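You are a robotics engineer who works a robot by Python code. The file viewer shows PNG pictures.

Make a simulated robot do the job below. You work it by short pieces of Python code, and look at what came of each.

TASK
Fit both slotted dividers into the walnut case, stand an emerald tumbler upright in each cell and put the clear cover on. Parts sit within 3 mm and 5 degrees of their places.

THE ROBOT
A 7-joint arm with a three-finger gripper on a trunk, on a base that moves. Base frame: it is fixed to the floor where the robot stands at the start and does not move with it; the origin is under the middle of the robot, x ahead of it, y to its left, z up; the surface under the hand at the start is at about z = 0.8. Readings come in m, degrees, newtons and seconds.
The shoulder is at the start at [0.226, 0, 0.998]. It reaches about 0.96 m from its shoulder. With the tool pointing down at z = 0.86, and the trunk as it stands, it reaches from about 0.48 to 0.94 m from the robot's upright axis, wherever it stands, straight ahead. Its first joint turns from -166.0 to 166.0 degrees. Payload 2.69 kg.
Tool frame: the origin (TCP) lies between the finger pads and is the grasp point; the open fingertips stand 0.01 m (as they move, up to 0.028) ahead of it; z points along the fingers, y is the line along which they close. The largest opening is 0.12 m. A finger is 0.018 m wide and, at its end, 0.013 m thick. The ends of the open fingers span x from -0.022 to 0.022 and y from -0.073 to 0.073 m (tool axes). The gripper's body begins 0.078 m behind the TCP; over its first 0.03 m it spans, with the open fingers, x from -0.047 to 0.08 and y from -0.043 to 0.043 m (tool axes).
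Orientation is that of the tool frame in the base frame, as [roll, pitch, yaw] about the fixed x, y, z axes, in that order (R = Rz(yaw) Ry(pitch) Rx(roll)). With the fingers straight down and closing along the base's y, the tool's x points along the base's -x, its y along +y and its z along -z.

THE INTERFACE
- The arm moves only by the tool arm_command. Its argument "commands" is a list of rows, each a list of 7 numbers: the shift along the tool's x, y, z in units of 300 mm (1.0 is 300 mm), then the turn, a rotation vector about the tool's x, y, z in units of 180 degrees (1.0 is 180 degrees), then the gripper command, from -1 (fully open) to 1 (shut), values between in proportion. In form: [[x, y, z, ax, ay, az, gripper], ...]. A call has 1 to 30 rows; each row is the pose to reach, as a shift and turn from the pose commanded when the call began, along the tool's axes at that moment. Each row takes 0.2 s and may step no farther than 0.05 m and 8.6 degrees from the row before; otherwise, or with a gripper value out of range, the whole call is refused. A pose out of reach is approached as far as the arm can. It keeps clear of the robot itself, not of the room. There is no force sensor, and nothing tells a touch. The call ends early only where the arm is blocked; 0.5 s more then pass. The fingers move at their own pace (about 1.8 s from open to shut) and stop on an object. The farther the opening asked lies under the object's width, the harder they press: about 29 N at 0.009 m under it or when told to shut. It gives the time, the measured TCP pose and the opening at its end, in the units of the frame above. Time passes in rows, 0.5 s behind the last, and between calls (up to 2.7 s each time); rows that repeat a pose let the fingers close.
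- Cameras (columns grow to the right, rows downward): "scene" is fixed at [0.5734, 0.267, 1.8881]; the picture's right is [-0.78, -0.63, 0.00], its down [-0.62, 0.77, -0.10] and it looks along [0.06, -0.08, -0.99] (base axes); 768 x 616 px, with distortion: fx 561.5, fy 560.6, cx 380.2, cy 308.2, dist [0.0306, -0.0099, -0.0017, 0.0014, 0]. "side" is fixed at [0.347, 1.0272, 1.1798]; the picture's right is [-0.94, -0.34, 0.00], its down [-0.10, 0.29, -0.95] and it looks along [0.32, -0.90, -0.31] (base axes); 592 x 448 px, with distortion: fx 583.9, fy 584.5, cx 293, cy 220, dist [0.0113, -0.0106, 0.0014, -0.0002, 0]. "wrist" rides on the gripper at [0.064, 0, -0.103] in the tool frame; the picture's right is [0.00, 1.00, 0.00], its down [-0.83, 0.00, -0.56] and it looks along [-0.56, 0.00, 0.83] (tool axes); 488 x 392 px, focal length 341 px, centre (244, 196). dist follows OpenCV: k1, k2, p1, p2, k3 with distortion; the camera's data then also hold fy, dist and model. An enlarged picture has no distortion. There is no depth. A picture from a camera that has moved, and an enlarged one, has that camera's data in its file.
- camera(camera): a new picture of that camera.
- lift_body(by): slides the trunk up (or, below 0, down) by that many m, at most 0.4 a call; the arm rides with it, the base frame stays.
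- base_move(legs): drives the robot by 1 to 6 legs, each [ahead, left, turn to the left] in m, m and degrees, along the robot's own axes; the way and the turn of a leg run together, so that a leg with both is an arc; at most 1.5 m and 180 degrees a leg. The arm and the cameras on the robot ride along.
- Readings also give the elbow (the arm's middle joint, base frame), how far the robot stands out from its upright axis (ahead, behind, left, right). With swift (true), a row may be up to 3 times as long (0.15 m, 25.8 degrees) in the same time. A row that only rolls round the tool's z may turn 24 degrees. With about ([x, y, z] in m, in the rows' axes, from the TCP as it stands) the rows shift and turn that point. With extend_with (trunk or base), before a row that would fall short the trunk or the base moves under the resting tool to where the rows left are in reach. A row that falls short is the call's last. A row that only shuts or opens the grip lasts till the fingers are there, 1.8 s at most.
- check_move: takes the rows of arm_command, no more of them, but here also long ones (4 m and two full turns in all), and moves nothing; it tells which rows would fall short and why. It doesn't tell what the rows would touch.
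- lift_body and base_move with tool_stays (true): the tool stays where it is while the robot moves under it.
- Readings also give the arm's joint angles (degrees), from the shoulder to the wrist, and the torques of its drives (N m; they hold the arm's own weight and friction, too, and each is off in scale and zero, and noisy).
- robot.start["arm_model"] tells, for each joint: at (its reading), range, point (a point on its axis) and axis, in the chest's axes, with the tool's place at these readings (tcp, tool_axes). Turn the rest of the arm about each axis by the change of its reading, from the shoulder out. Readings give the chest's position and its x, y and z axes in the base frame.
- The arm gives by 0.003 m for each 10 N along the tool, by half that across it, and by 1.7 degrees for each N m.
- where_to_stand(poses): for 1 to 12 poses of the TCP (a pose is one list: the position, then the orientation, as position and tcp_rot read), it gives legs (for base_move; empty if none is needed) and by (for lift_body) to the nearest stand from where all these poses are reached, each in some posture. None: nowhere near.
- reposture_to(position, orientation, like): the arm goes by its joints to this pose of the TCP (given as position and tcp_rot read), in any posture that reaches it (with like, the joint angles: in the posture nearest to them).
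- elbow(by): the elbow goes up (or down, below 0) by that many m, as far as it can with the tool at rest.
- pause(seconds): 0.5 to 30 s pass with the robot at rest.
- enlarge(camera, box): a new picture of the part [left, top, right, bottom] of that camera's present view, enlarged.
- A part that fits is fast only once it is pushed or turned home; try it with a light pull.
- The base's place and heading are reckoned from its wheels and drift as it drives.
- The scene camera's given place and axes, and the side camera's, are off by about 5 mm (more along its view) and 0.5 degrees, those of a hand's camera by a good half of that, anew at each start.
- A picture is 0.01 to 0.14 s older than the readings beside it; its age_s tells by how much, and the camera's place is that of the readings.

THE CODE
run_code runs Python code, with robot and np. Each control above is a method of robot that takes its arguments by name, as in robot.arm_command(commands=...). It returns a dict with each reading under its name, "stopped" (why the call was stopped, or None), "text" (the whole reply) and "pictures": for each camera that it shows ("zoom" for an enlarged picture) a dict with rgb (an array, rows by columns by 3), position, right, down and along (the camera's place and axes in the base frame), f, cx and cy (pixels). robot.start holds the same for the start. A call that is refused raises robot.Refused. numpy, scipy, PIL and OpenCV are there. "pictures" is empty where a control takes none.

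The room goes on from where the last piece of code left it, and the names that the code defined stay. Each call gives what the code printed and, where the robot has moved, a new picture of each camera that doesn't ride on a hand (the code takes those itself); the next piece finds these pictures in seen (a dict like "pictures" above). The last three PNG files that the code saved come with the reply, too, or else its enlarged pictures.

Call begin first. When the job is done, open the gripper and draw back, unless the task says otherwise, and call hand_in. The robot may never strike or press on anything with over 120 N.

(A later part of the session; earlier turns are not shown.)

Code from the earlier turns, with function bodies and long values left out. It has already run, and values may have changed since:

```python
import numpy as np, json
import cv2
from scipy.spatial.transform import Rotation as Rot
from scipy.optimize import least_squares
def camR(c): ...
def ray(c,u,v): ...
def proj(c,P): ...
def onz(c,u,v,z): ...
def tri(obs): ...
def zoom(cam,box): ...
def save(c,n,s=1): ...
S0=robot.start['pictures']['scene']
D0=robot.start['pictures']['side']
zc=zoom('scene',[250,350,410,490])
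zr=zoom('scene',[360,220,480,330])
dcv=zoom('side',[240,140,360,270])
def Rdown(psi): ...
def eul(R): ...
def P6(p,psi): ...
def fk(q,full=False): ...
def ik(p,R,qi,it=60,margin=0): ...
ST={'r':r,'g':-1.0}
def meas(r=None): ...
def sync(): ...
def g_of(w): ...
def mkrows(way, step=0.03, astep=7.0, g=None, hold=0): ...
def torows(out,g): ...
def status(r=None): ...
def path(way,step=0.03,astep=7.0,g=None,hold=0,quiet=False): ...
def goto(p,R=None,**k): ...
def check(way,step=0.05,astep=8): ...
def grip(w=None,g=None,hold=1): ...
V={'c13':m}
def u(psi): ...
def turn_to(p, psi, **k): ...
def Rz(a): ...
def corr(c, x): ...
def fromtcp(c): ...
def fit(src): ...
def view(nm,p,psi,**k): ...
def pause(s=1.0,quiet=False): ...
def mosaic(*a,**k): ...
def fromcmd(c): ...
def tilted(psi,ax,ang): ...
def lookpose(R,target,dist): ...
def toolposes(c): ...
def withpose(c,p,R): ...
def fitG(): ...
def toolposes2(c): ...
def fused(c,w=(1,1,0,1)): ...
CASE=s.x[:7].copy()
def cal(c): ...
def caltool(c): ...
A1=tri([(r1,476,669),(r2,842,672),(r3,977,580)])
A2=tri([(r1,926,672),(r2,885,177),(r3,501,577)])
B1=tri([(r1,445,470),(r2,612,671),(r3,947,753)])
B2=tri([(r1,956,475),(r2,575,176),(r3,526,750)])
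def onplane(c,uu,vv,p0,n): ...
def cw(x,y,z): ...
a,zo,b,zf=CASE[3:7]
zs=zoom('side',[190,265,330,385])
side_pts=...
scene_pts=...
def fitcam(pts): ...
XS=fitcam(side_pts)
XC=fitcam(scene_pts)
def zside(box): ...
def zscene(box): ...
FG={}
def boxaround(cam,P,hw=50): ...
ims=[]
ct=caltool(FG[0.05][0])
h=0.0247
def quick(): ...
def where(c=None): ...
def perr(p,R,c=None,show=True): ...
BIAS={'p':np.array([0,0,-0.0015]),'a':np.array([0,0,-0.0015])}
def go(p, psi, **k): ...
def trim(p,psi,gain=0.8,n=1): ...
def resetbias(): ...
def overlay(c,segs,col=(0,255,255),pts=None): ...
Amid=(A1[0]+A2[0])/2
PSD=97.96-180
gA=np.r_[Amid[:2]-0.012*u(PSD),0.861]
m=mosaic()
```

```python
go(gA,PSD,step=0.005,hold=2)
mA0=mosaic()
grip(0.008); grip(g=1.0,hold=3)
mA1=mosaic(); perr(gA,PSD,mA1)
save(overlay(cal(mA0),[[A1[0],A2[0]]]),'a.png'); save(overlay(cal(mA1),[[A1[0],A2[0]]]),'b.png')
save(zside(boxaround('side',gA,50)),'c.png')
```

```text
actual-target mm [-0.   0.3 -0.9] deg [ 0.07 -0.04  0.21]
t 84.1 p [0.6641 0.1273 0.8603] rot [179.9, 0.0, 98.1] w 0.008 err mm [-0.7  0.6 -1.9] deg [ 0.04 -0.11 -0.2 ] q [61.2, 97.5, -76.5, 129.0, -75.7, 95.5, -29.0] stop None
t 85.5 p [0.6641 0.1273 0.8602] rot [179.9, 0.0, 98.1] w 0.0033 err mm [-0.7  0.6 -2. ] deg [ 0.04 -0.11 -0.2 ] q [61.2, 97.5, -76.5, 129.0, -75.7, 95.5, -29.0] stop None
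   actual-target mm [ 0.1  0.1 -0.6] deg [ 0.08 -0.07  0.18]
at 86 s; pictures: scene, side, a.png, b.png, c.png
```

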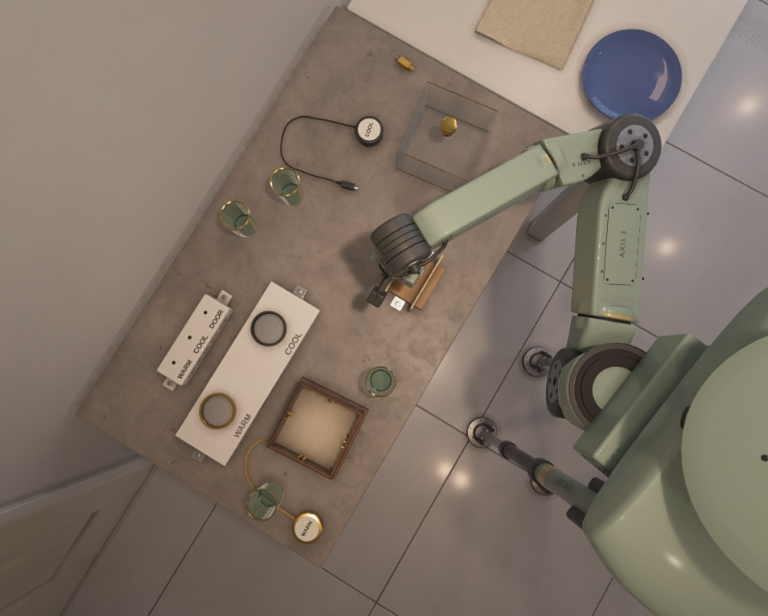

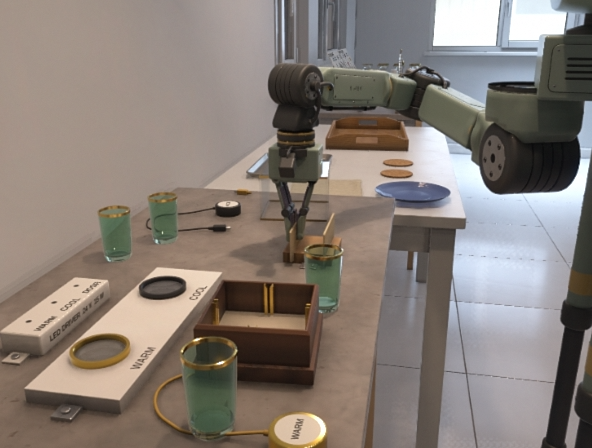

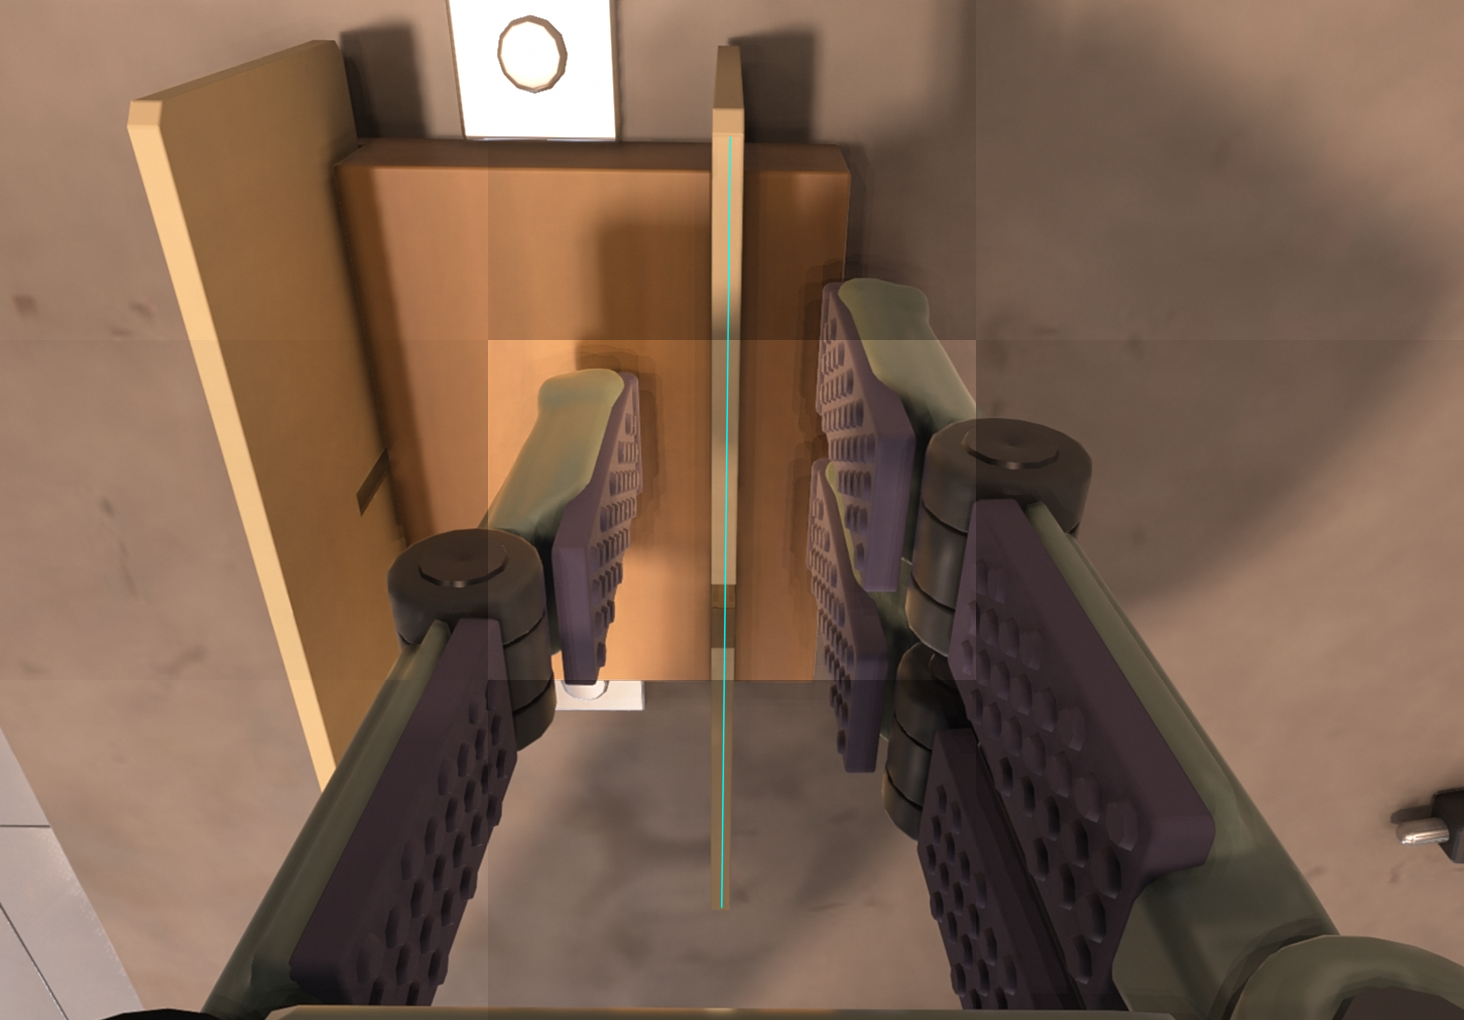

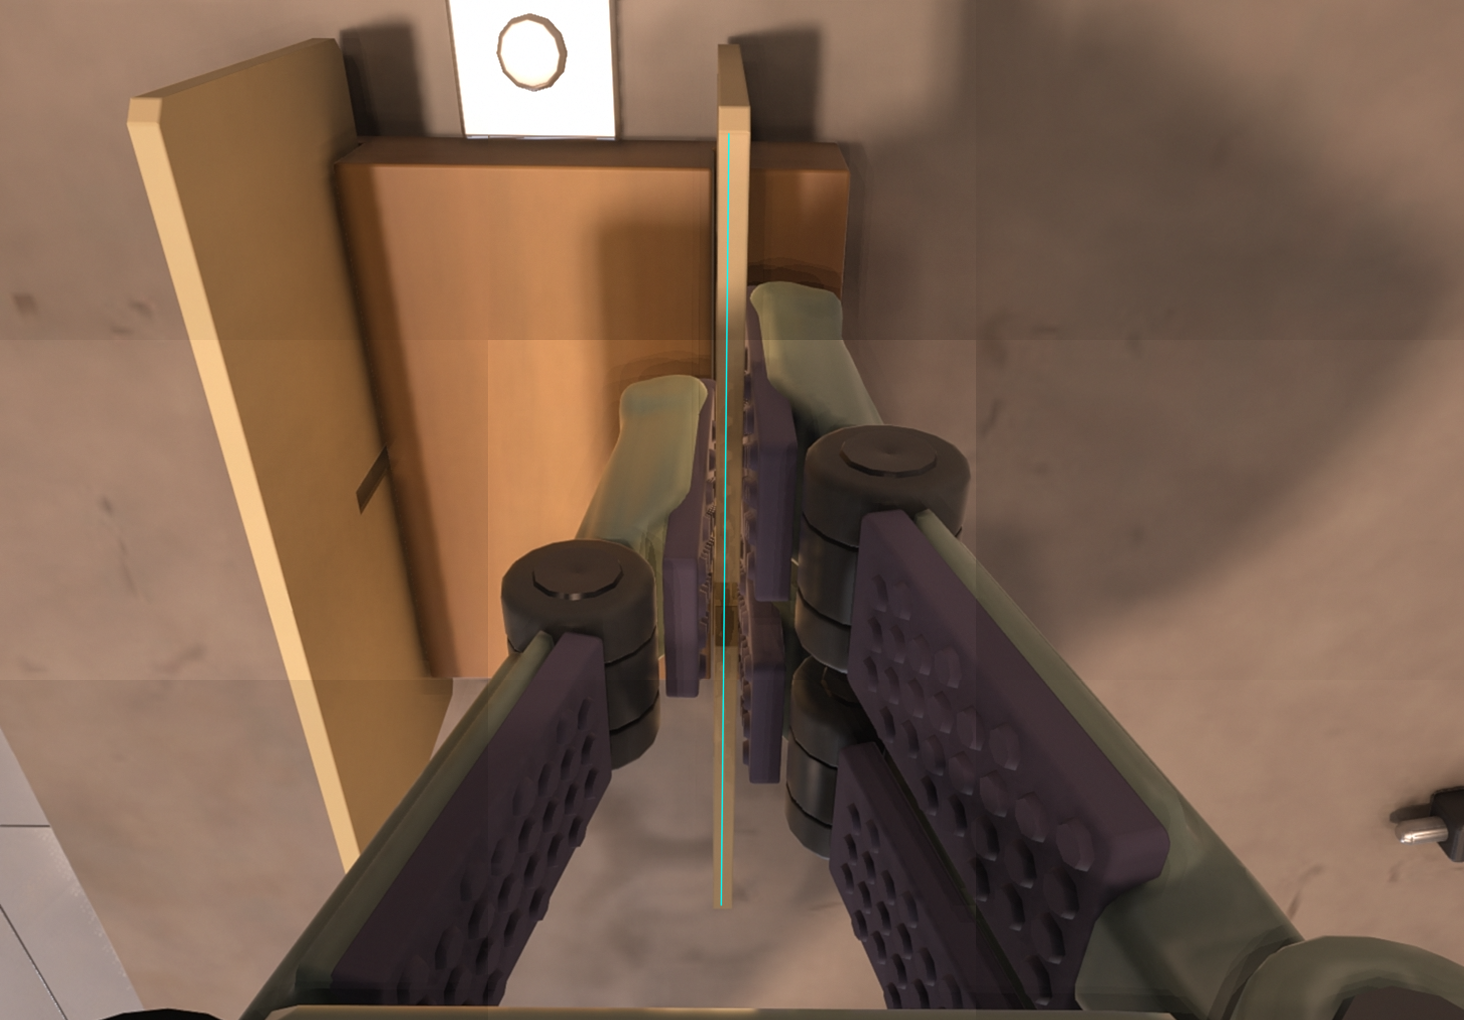

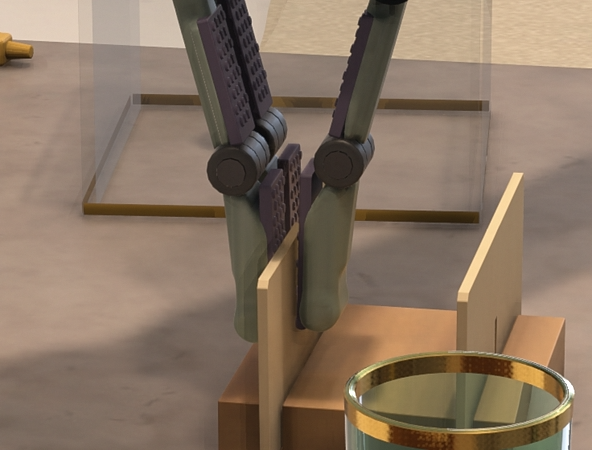

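```python
go(gA+[0,0,0.03],PSD,step=0.004)
go(np.r_[gA[:2],0.98],PSD,step=0.015)
PSC=CASE[2]-90
CC=CASE[:2].copy()
pA=np.r_[CC-0.012*u(PSC),0.878]
go(np.r_[pA[:2],0.98],PSC,step=0.025)
go(np.r_[pA[:2],0.945],PSC,step=0.01)
go(np.r_[pA[:2],0.930],PSC,step=0.003,hold=2)
status()
def casesegs():
    a,zo,b,zf=CASE[3:7]; S=[]
    S.append([cw(x*a,y*a,zo) for x,y in ((1,1),(1,-1),(-1,-1),(-1,1),(1,1))])
    S.append([cw(x*b,y*b,zf) for x,y in ((1,1),(1,-1),(-1,-1),(-1,1),(1,1))])
    for x,y in ((1,0),(-1,0),(0,1),(0,-1)): S.append([cw(x*(b-0.0055),y*(b-0.0055),zf),cw(x*(b-0.0055),y*(b-0.0055),0.861),cw(x*b,y*b,0.861)])
    return S
m=mosaic(); save(overlay(cal(m),casesegs()),'a.png')
z=zside([190,230,330,336]); save(overlay(z,casesegs()),'b.png',2)
```

```text
actual-target mm [-0.2 -0.  -0.5] deg [ 0.03 -0.07  0.25]
   actual-target mm [0.4 0.9 1.2] deg [ 0.08 -0.07  0.24]
   actual-target mm [-0.3 -0.2  0.8] deg [-0.01 -0.32 -0.02]
   actual-target mm [-0.  -0.6  1. ] deg [-0.12 -0.24  0.06]
   actual-target mm [ 0.5  0.3 -0.4] deg [ 0.02 -0.28  0.04]
t 95.0 p [0.5964 0.4555 0.9292] rot [179.7, 0.0, 102.5] w 0.0033 err mm [ 0.3  0.3 -2. ] deg [ 0.09 -0.3  -0.33] q [6.1, 111.5, -80.4, 106.2, -67.0, 92.8, -0.3] stop None
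at 95 s; pictures: scene, side, a.png, b.png
```

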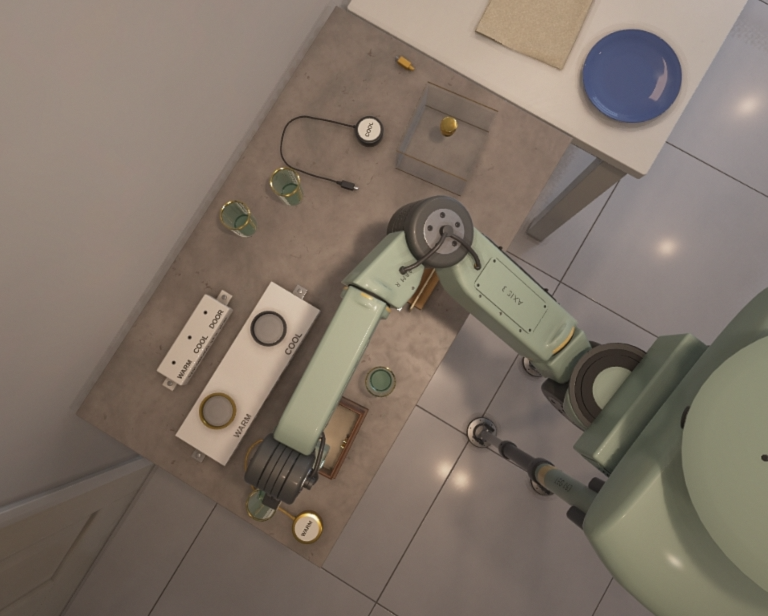

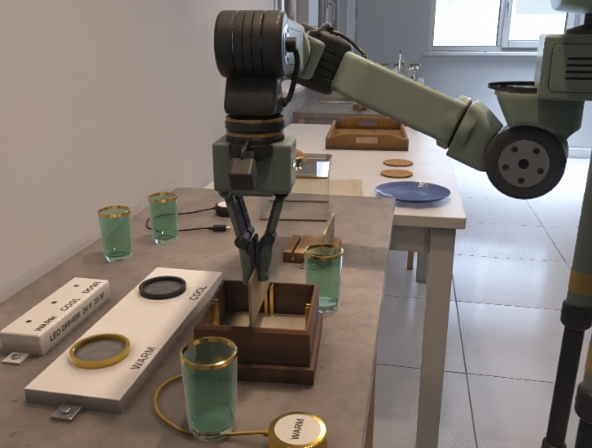

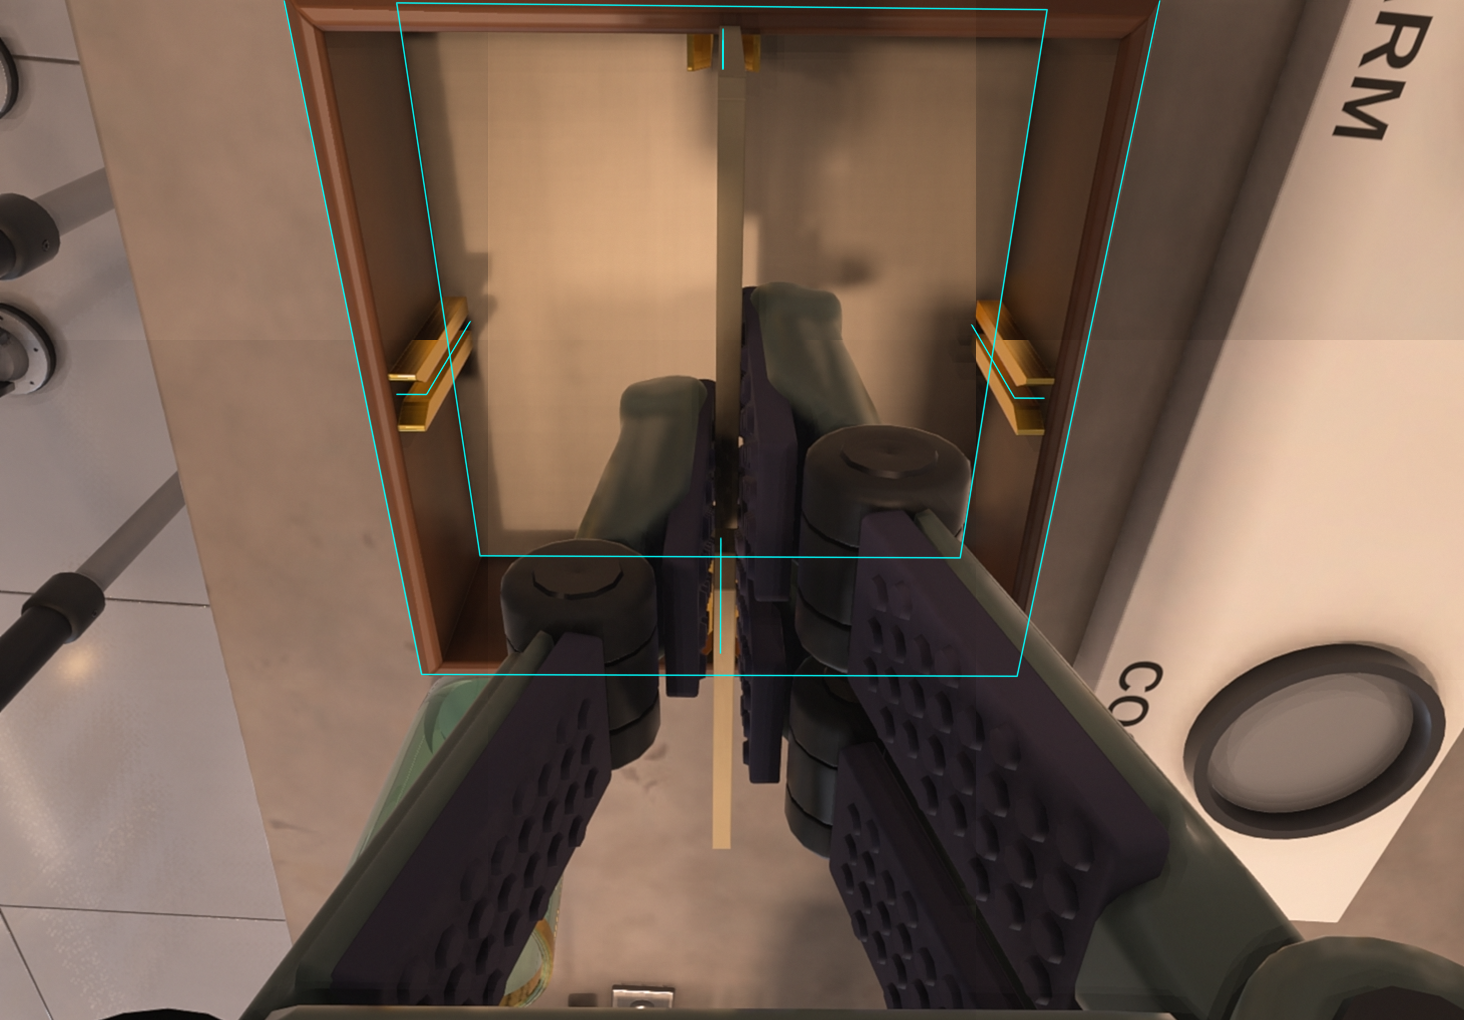

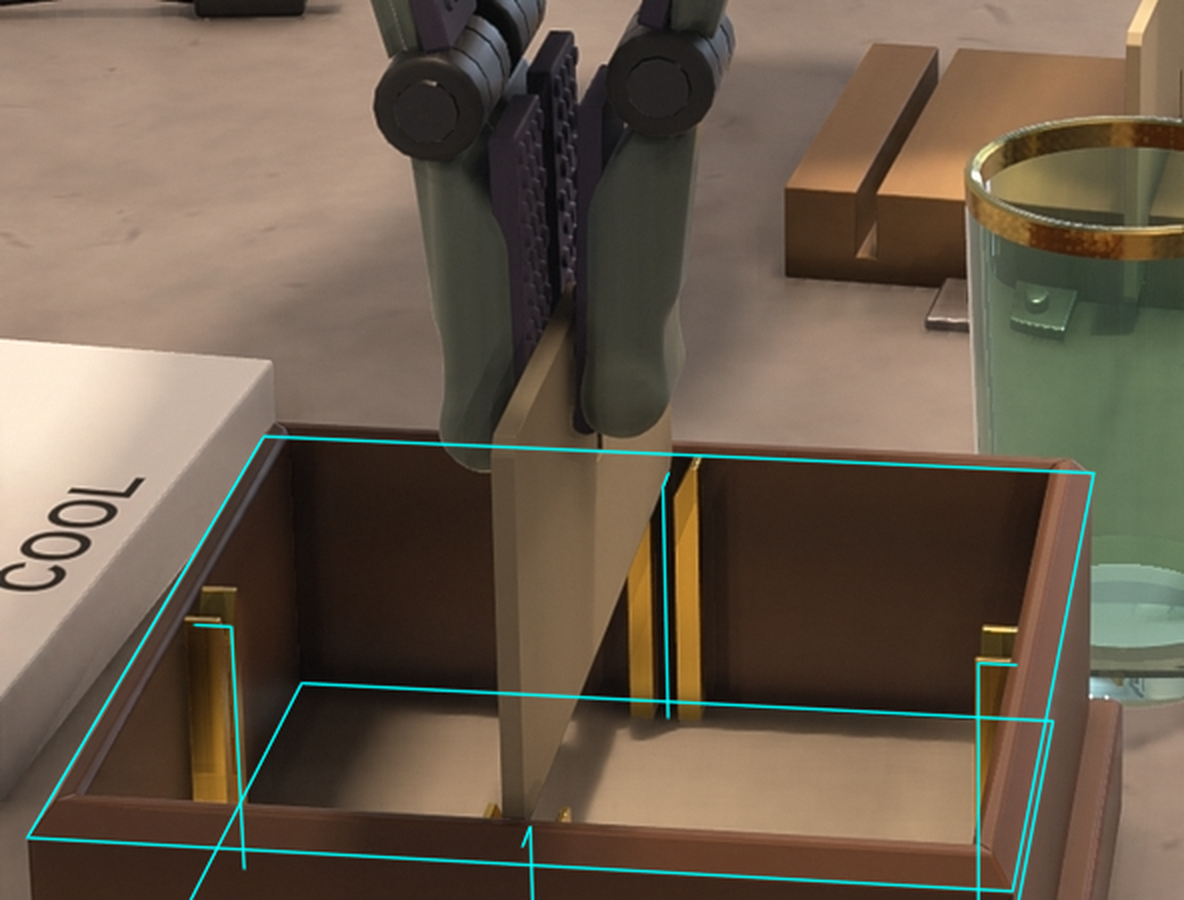

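```python
ct=caltool(m); Y=np.array([0,1.,0]); O=np.zeros(3)
def xz(c,v):
    o,d=ray(c,727,v); return o,d
# fit pose in tool xz plane: params x0,z0,theta; features (along, down from top) -> v
def fitdiv(c,feat):
    ct=caltool(c)
    def res(x):
        ca,sa=np.cos(x[2]),np.sin(x[2])
        return [proj(ct,[x[0]+ca*a-sa*d,0,x[1]+sa*a+ca*d])[0,1]-v for (a,d),v in feat]+[x[2]/0.1]
    s=least_squares(res,[-0.012,0,0],x_scale='jac'); print('x,z mm',s.x[:2]*1000,'deg',np.degrees(s.x[2]),s.fun); return s.x
fitdiv(mA1,[((0.0568,0),131),((0.0585,0.0018),106),((0.0585,0.054),45),((0.005,0),583),((-0.005,0),647),((-0.0568,0),908)])
fitdiv(m,[((0.0568,0),100),((0.0585,0.0018),78),((0.0585,0.054),27),((0.005,0),530),((-0.005,0),590),((-0.0568,0),848)])
print(ST['r']['joint torques'])
pause(3.0); print(ST['r']['joint torques'])
m2=mosaic()
save(np.hstack([mA1['rgb'][:,630:830],m['rgb'][:,630:830],m2['rgb'][:,630:830]]),'a.png',1.5)
z=zside([225,270,300,345]); save(z,'b.png',1.5)
```

```text
x,z mm [-11.4367  -1.7676] deg 0.010239667652847785 [-0.7163  1.6964 -0.7384 -1.0044 -0.5122  1.1423  0.0018]
x,z mm [-10.422    9.5756] deg -0.13132374647200884 [-0.3305  1.0383 -0.4602 -1.7046  0.7697  0.6106 -0.0229]
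[-0.21, 11.07, 5.46, -1.43, -0.1, -0.18, 0.1]
t 98.0 p [0.5963 0.4554 0.9292] rot [179.7, 0.1, 102.6] w 0.0033 err mm [ 0.2  0.2 -2. ] deg [-0.   -0.32 -0.23] q [6.1, 111.5, -80.4, 106.2, -66.9, 92.8, -0.3] stop None
[-0.06, 11.54, 5.75, -1.62, 0.01, -0.26, 0.02]
at 98 s; pictures: scene, side, a.png, b.png
```

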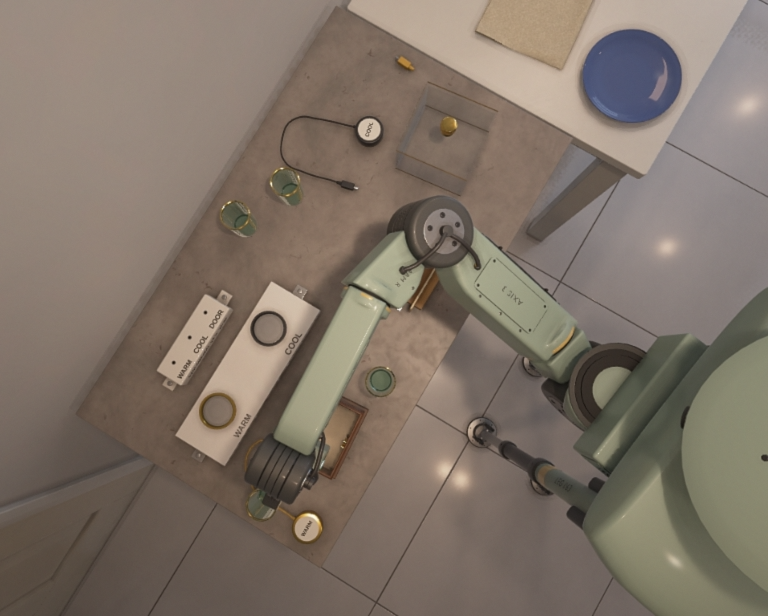

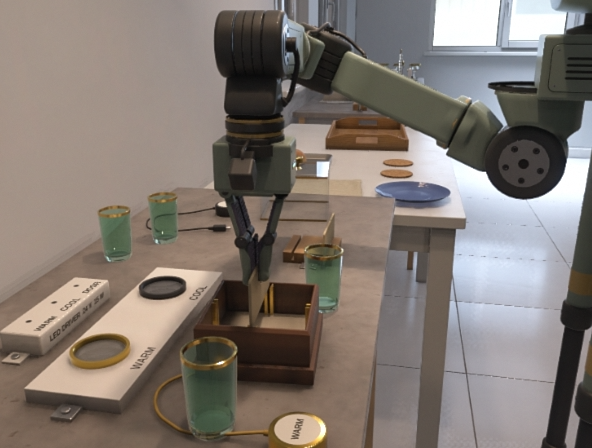

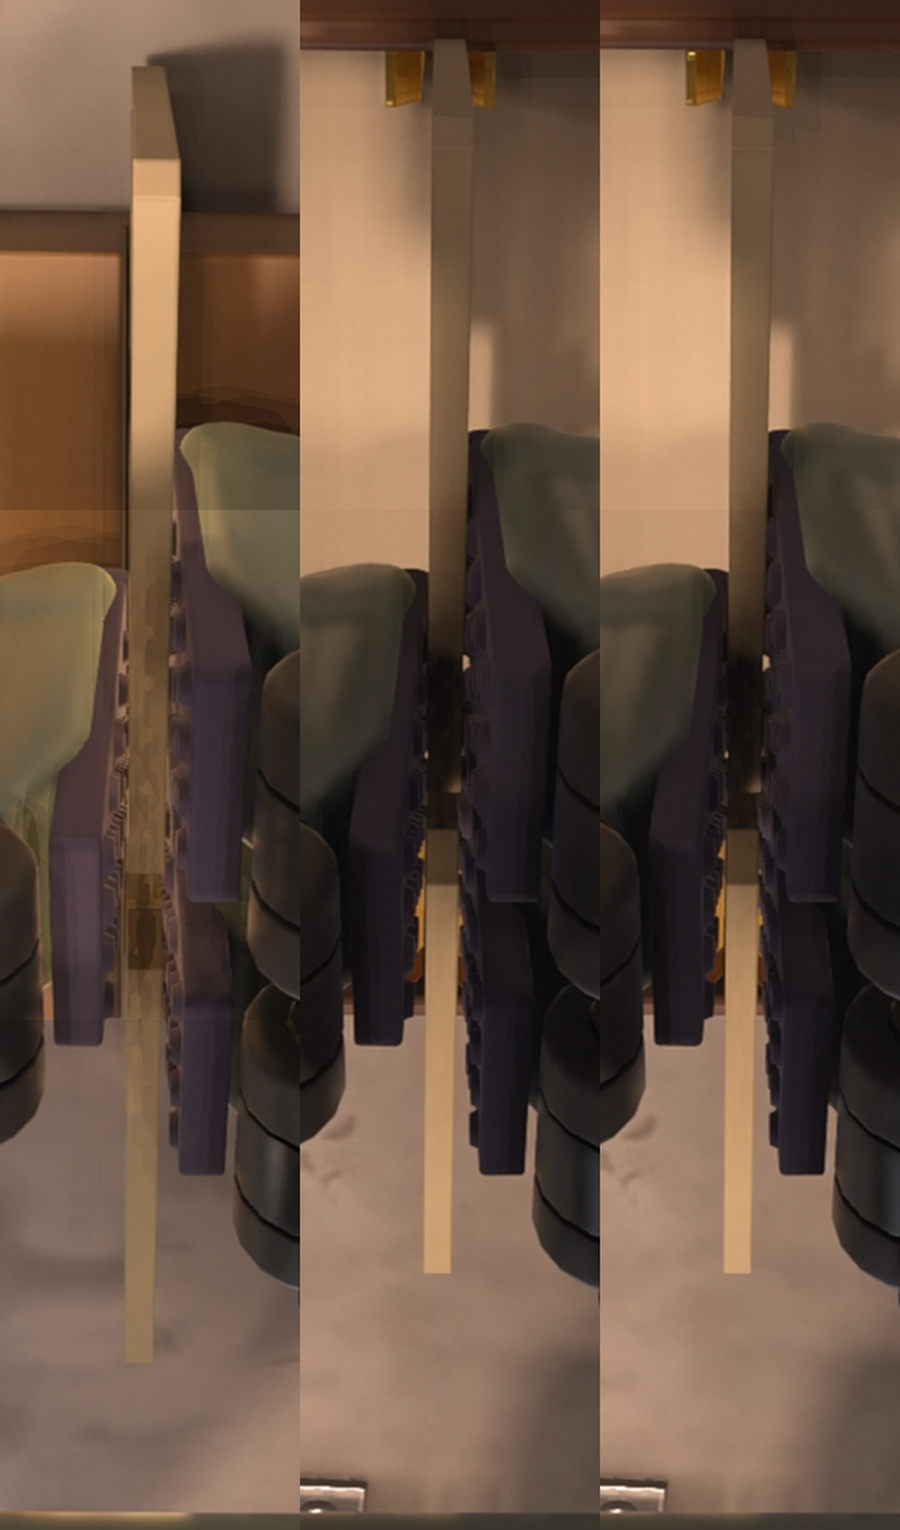

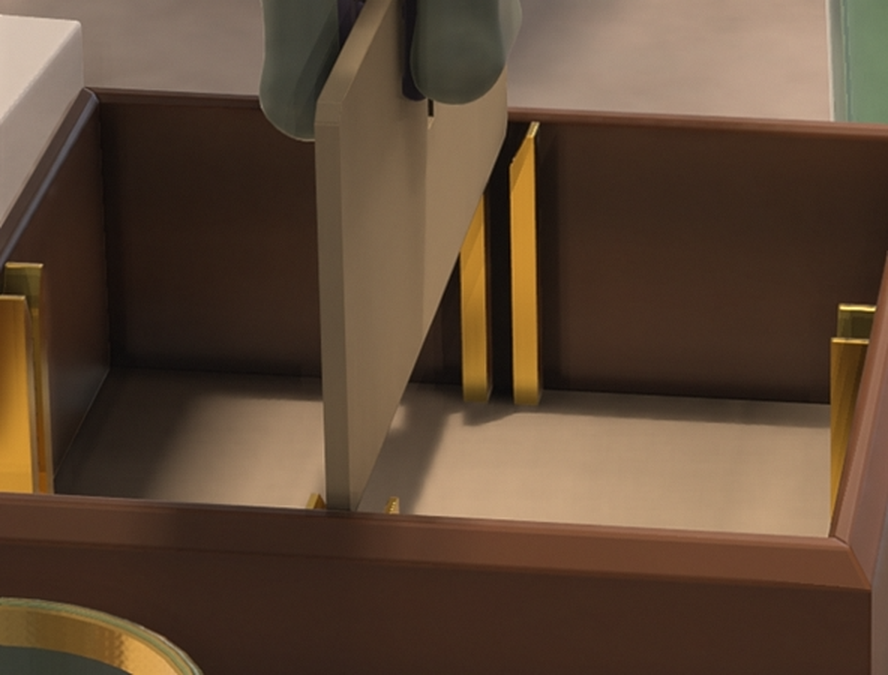

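```python
ct=caltool(m2); Z=np.array([0,0,1.])
print('near bottom',onplane(ct,730,27,np.array([0,0,0.0096+0.054]),Z),'near top',onplane(ct,731,100,np.array([0,0,0.0096]),Z),'far top',onplane(ct,722,848,np.array([0,0,0.0096]),Z))
p,R=fused(m2)
for s in (1,-1): print(R.T@(cw(0,s*0.0596,0.863)-p))
print('near guide seen',onplane(ct,723.5,68,np.array([0,0,p[2]-0.863]),Z))
go(np.r_[pA[:2],0.934],PSC,step=0.002,hold=1)
PS1=PSC+0.35
pA=np.r_[CC-0.0104*u(PS1)-0.0006*u(PS1+90),0.8876]
go(np.r_[pA[:2],0.934],PS1,step=0.001,hold=2)
m=mosaic(); save(overlay(cal(m),casesegs()),'a.png')
z=zside([225,270,300,345]); save(z,'b.png',1.5)
```

```text
near bottom [0.0481 0.0002 0.0636] near top [0.0463 0.0002 0.0096] far top [-0.067  -0.0003  0.0096]
[ 0.0475 -0.0006  0.0665]
[-0.0717 -0.0008  0.0667]
near guide seen [ 0.0423 -0.0008  0.0666]
   actual-target mm [ 0.3  0.2 -0.6] deg [-0.06 -0.23  0.06]
   actual-target mm [ 0.2  0.5 -0.1] deg [-0.07 -0.31  0.2 ]
at 100 s; pictures: scene, side, a.png, b.png
```

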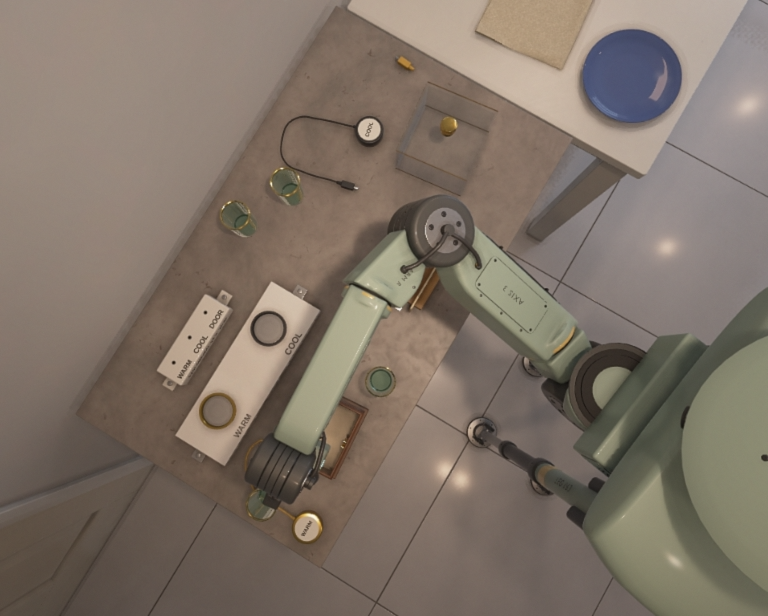

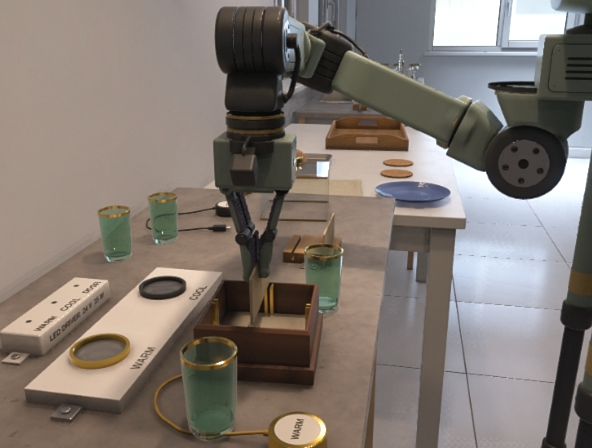

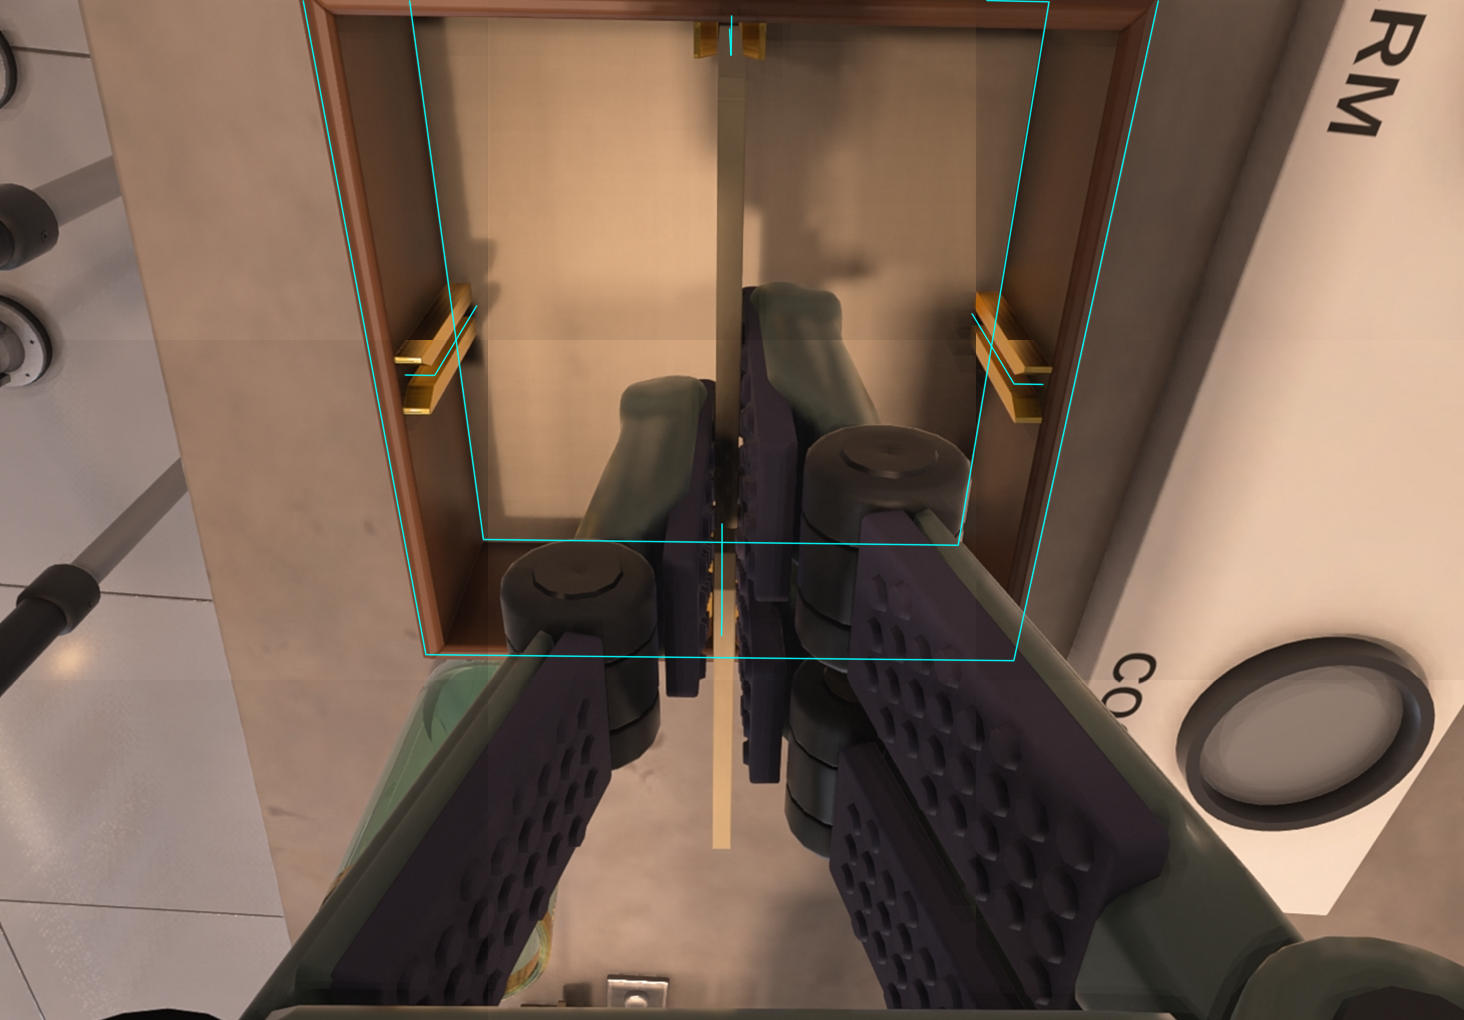

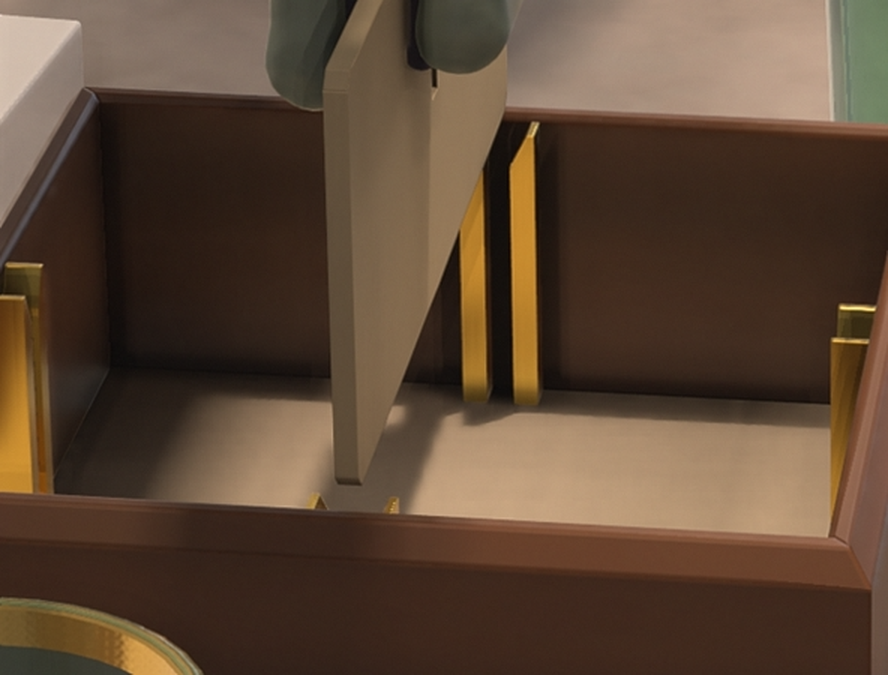

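```python
go(np.r_[pA[:2],0.918],PS1,step=0.0015,hold=2); status(); print(ST['r']['joint torques'])
m=mosaic(); save(overlay(cal(m),casesegs()),'a.png')
z=zside([190,230,330,336]); save(overlay(z,casesegs()),'b.png',2)
```

```text
actual-target mm [ 0.8  0.5 -0.3] deg [-0.04 -0.33  0.21]
t 102.3 p [0.5952 0.4545 0.9181] rot [179.7, 0.1, 103.0] w 0.0033 err mm [-0.6  1.  -1.1] deg [-0.   -0.32 -0.18] q [6.5, 110.7, -81.3, 107.4, -68.0, 91.8, -0.5] stop None
[-0.04, 11.31, 5.69, -1.69, 0.0, 0.01, 0.07]
at 102 s; pictures: scene, side, a.png, b.png
```

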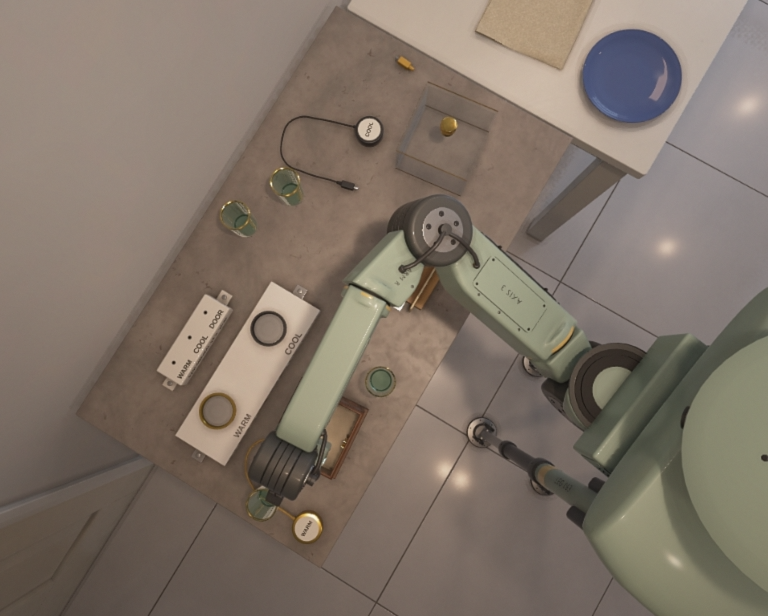

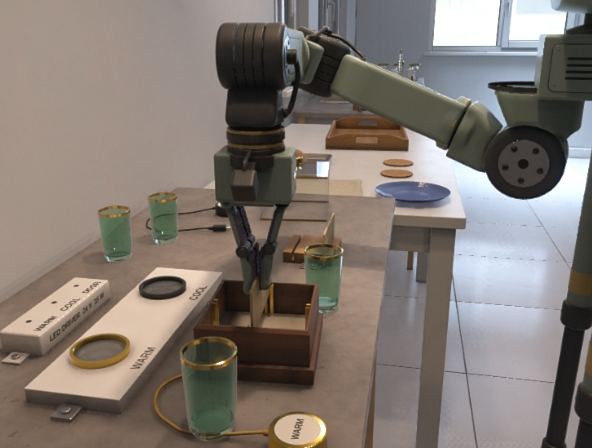

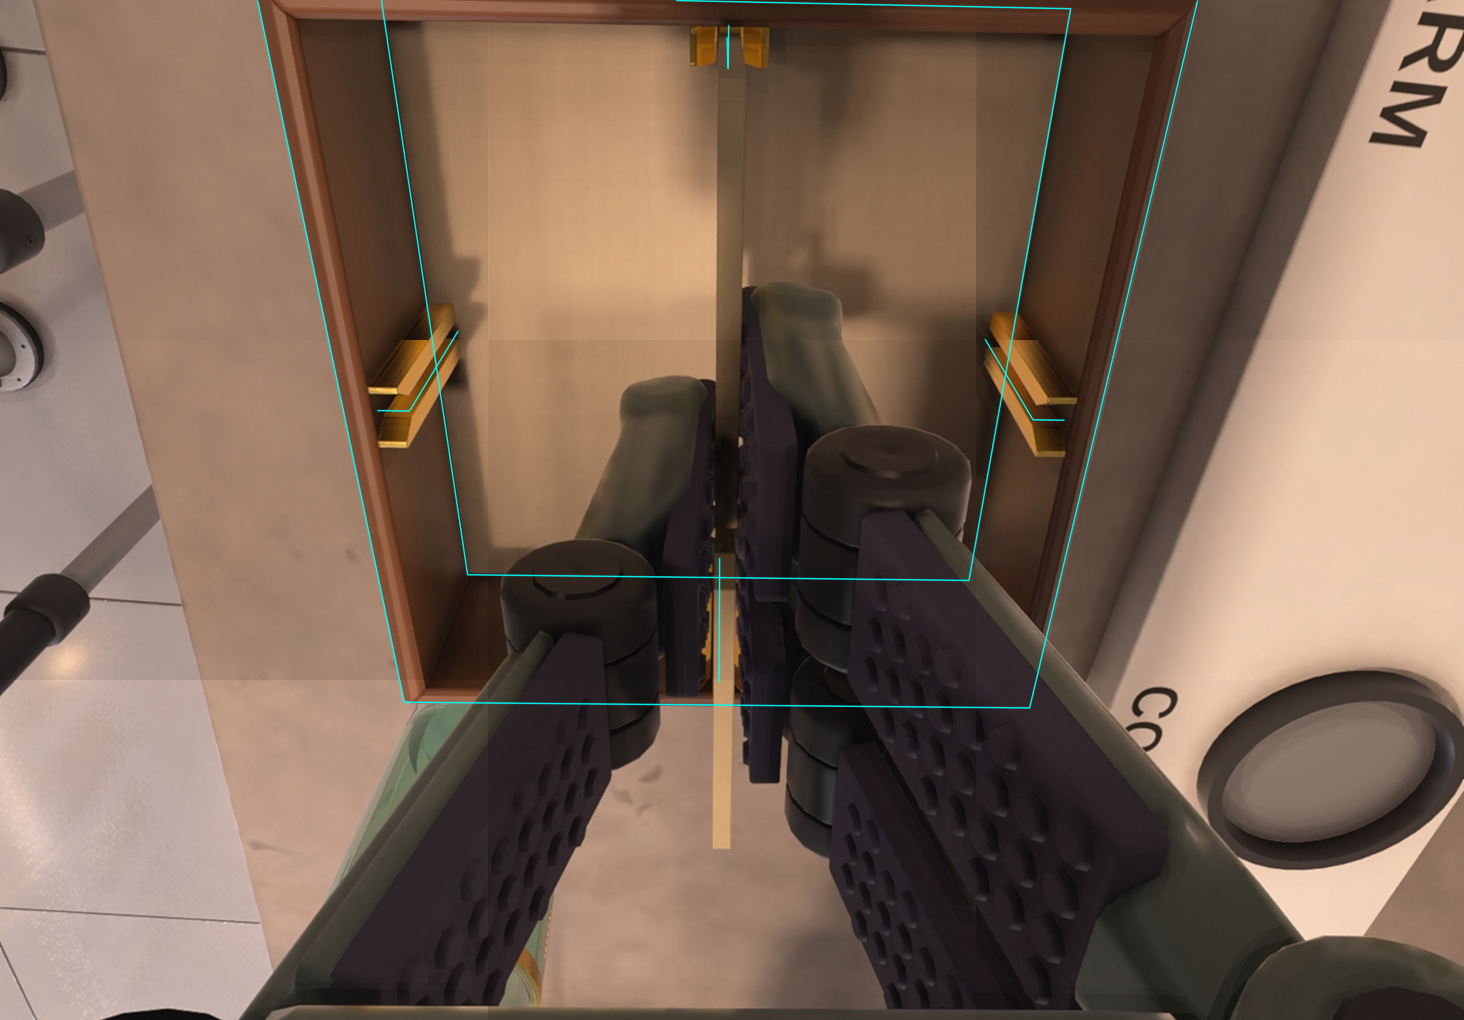

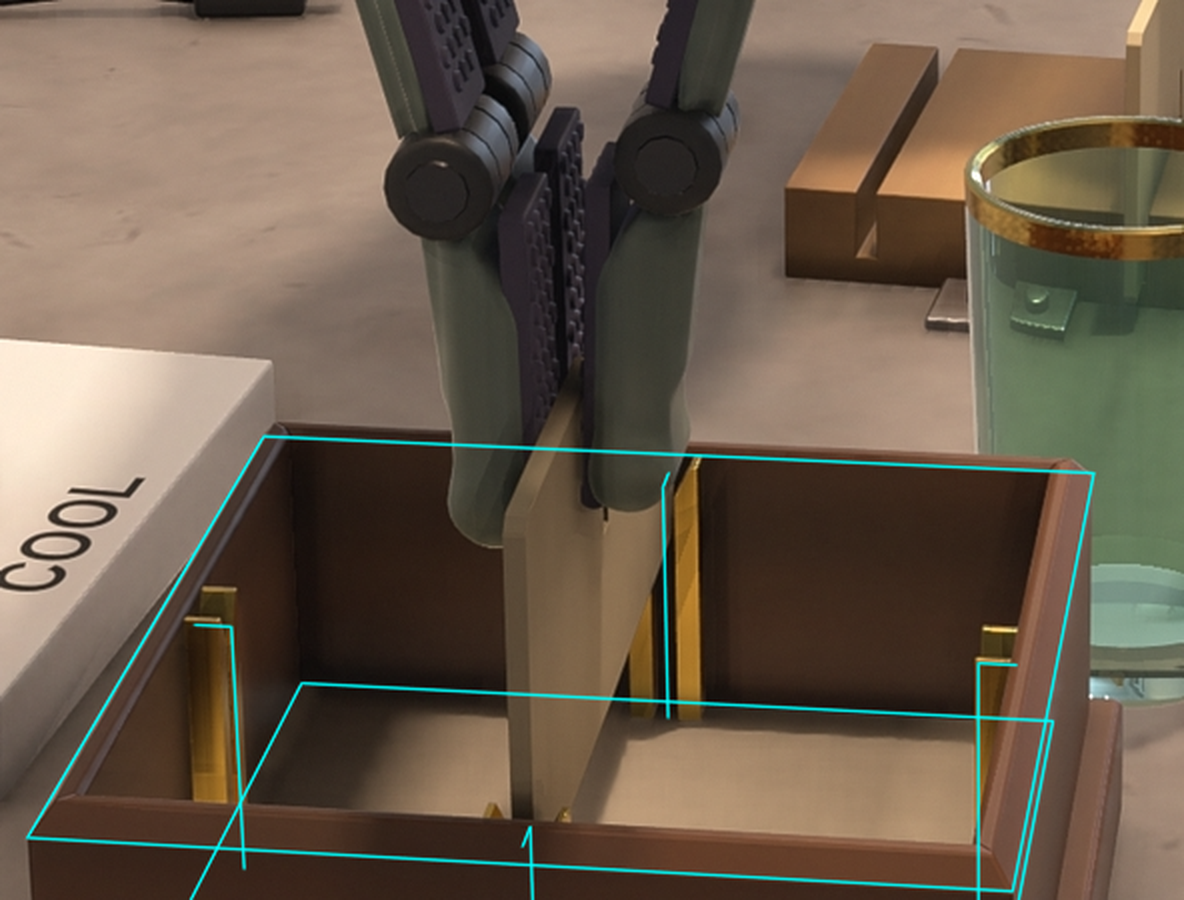

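```python
def strip():
    c=mosaic(box=(200,0,290,340)); return c['rgb']
ims=[m['rgb'][:,600:870]]
for zt in (0.903,0.890,0.8865):
    go(np.r_[pA[:2],zt],PS1,step=0.002,hold=2); status(); print(ST['r']['joint torques']); ims.append(strip())
save(np.hstack(ims),'a.png')
z=zside([190,230,330,336]); save(overlay(z,casesegs()),'b.png',2)
```

```text
actual-target mm [0.5 0.4 0.9] deg [-0.09 -0.23  0.17]
t 104.4 p [0.5953 0.4546 0.9037] rot [179.8, 0.2, 103.0] w 0.0033 err mm [-0.5  1.1 -0.5] deg [-0.12 -0.25 -0.18] q [6.5, 109.7, -82.6, 108.4, -69.2, 90.6, 0.0] stop None
[0.37, 11.57, 5.76, -1.44, -0.05, -0.04, 0.09]
   actual-target mm [ 0.8  0.2 -0.3] deg [-0.09 -0.28  0.15]
t 106.3 p [0.596  0.4536 0.8898] rot [179.8, 0.2, 103.0] w 0.0033 err mm [ 0.2  0.1 -1.4] deg [-0.12 -0.25 -0.18] q [6.4, 108.9, -83.9, 109.1, -70.5, 89.5, 0.4] stop None
[-0.03, 11.36, 5.57, -1.35, -0.18, -0.15, 0.13]
   actual-target mm [0.3 0.1 1.5] deg [ 0.01 -0.08  0.18]
t 107.2 p [0.5953 0.4538 0.8894] rot [179.9, 0.0, 103.0] w 0.0033 err mm [-0.5  0.3  1.7] deg [ 0.05 -0.11 -0.18] q [6.5, 108.6, -84.1, 109.3, -70.6, 89.3, 0.4] stop None
[-0.69, 10.37, 4.78, -1.02, 0.29, -0.04, 0.03]
at 107 s; pictures: scene, side, a.png, b.png
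```

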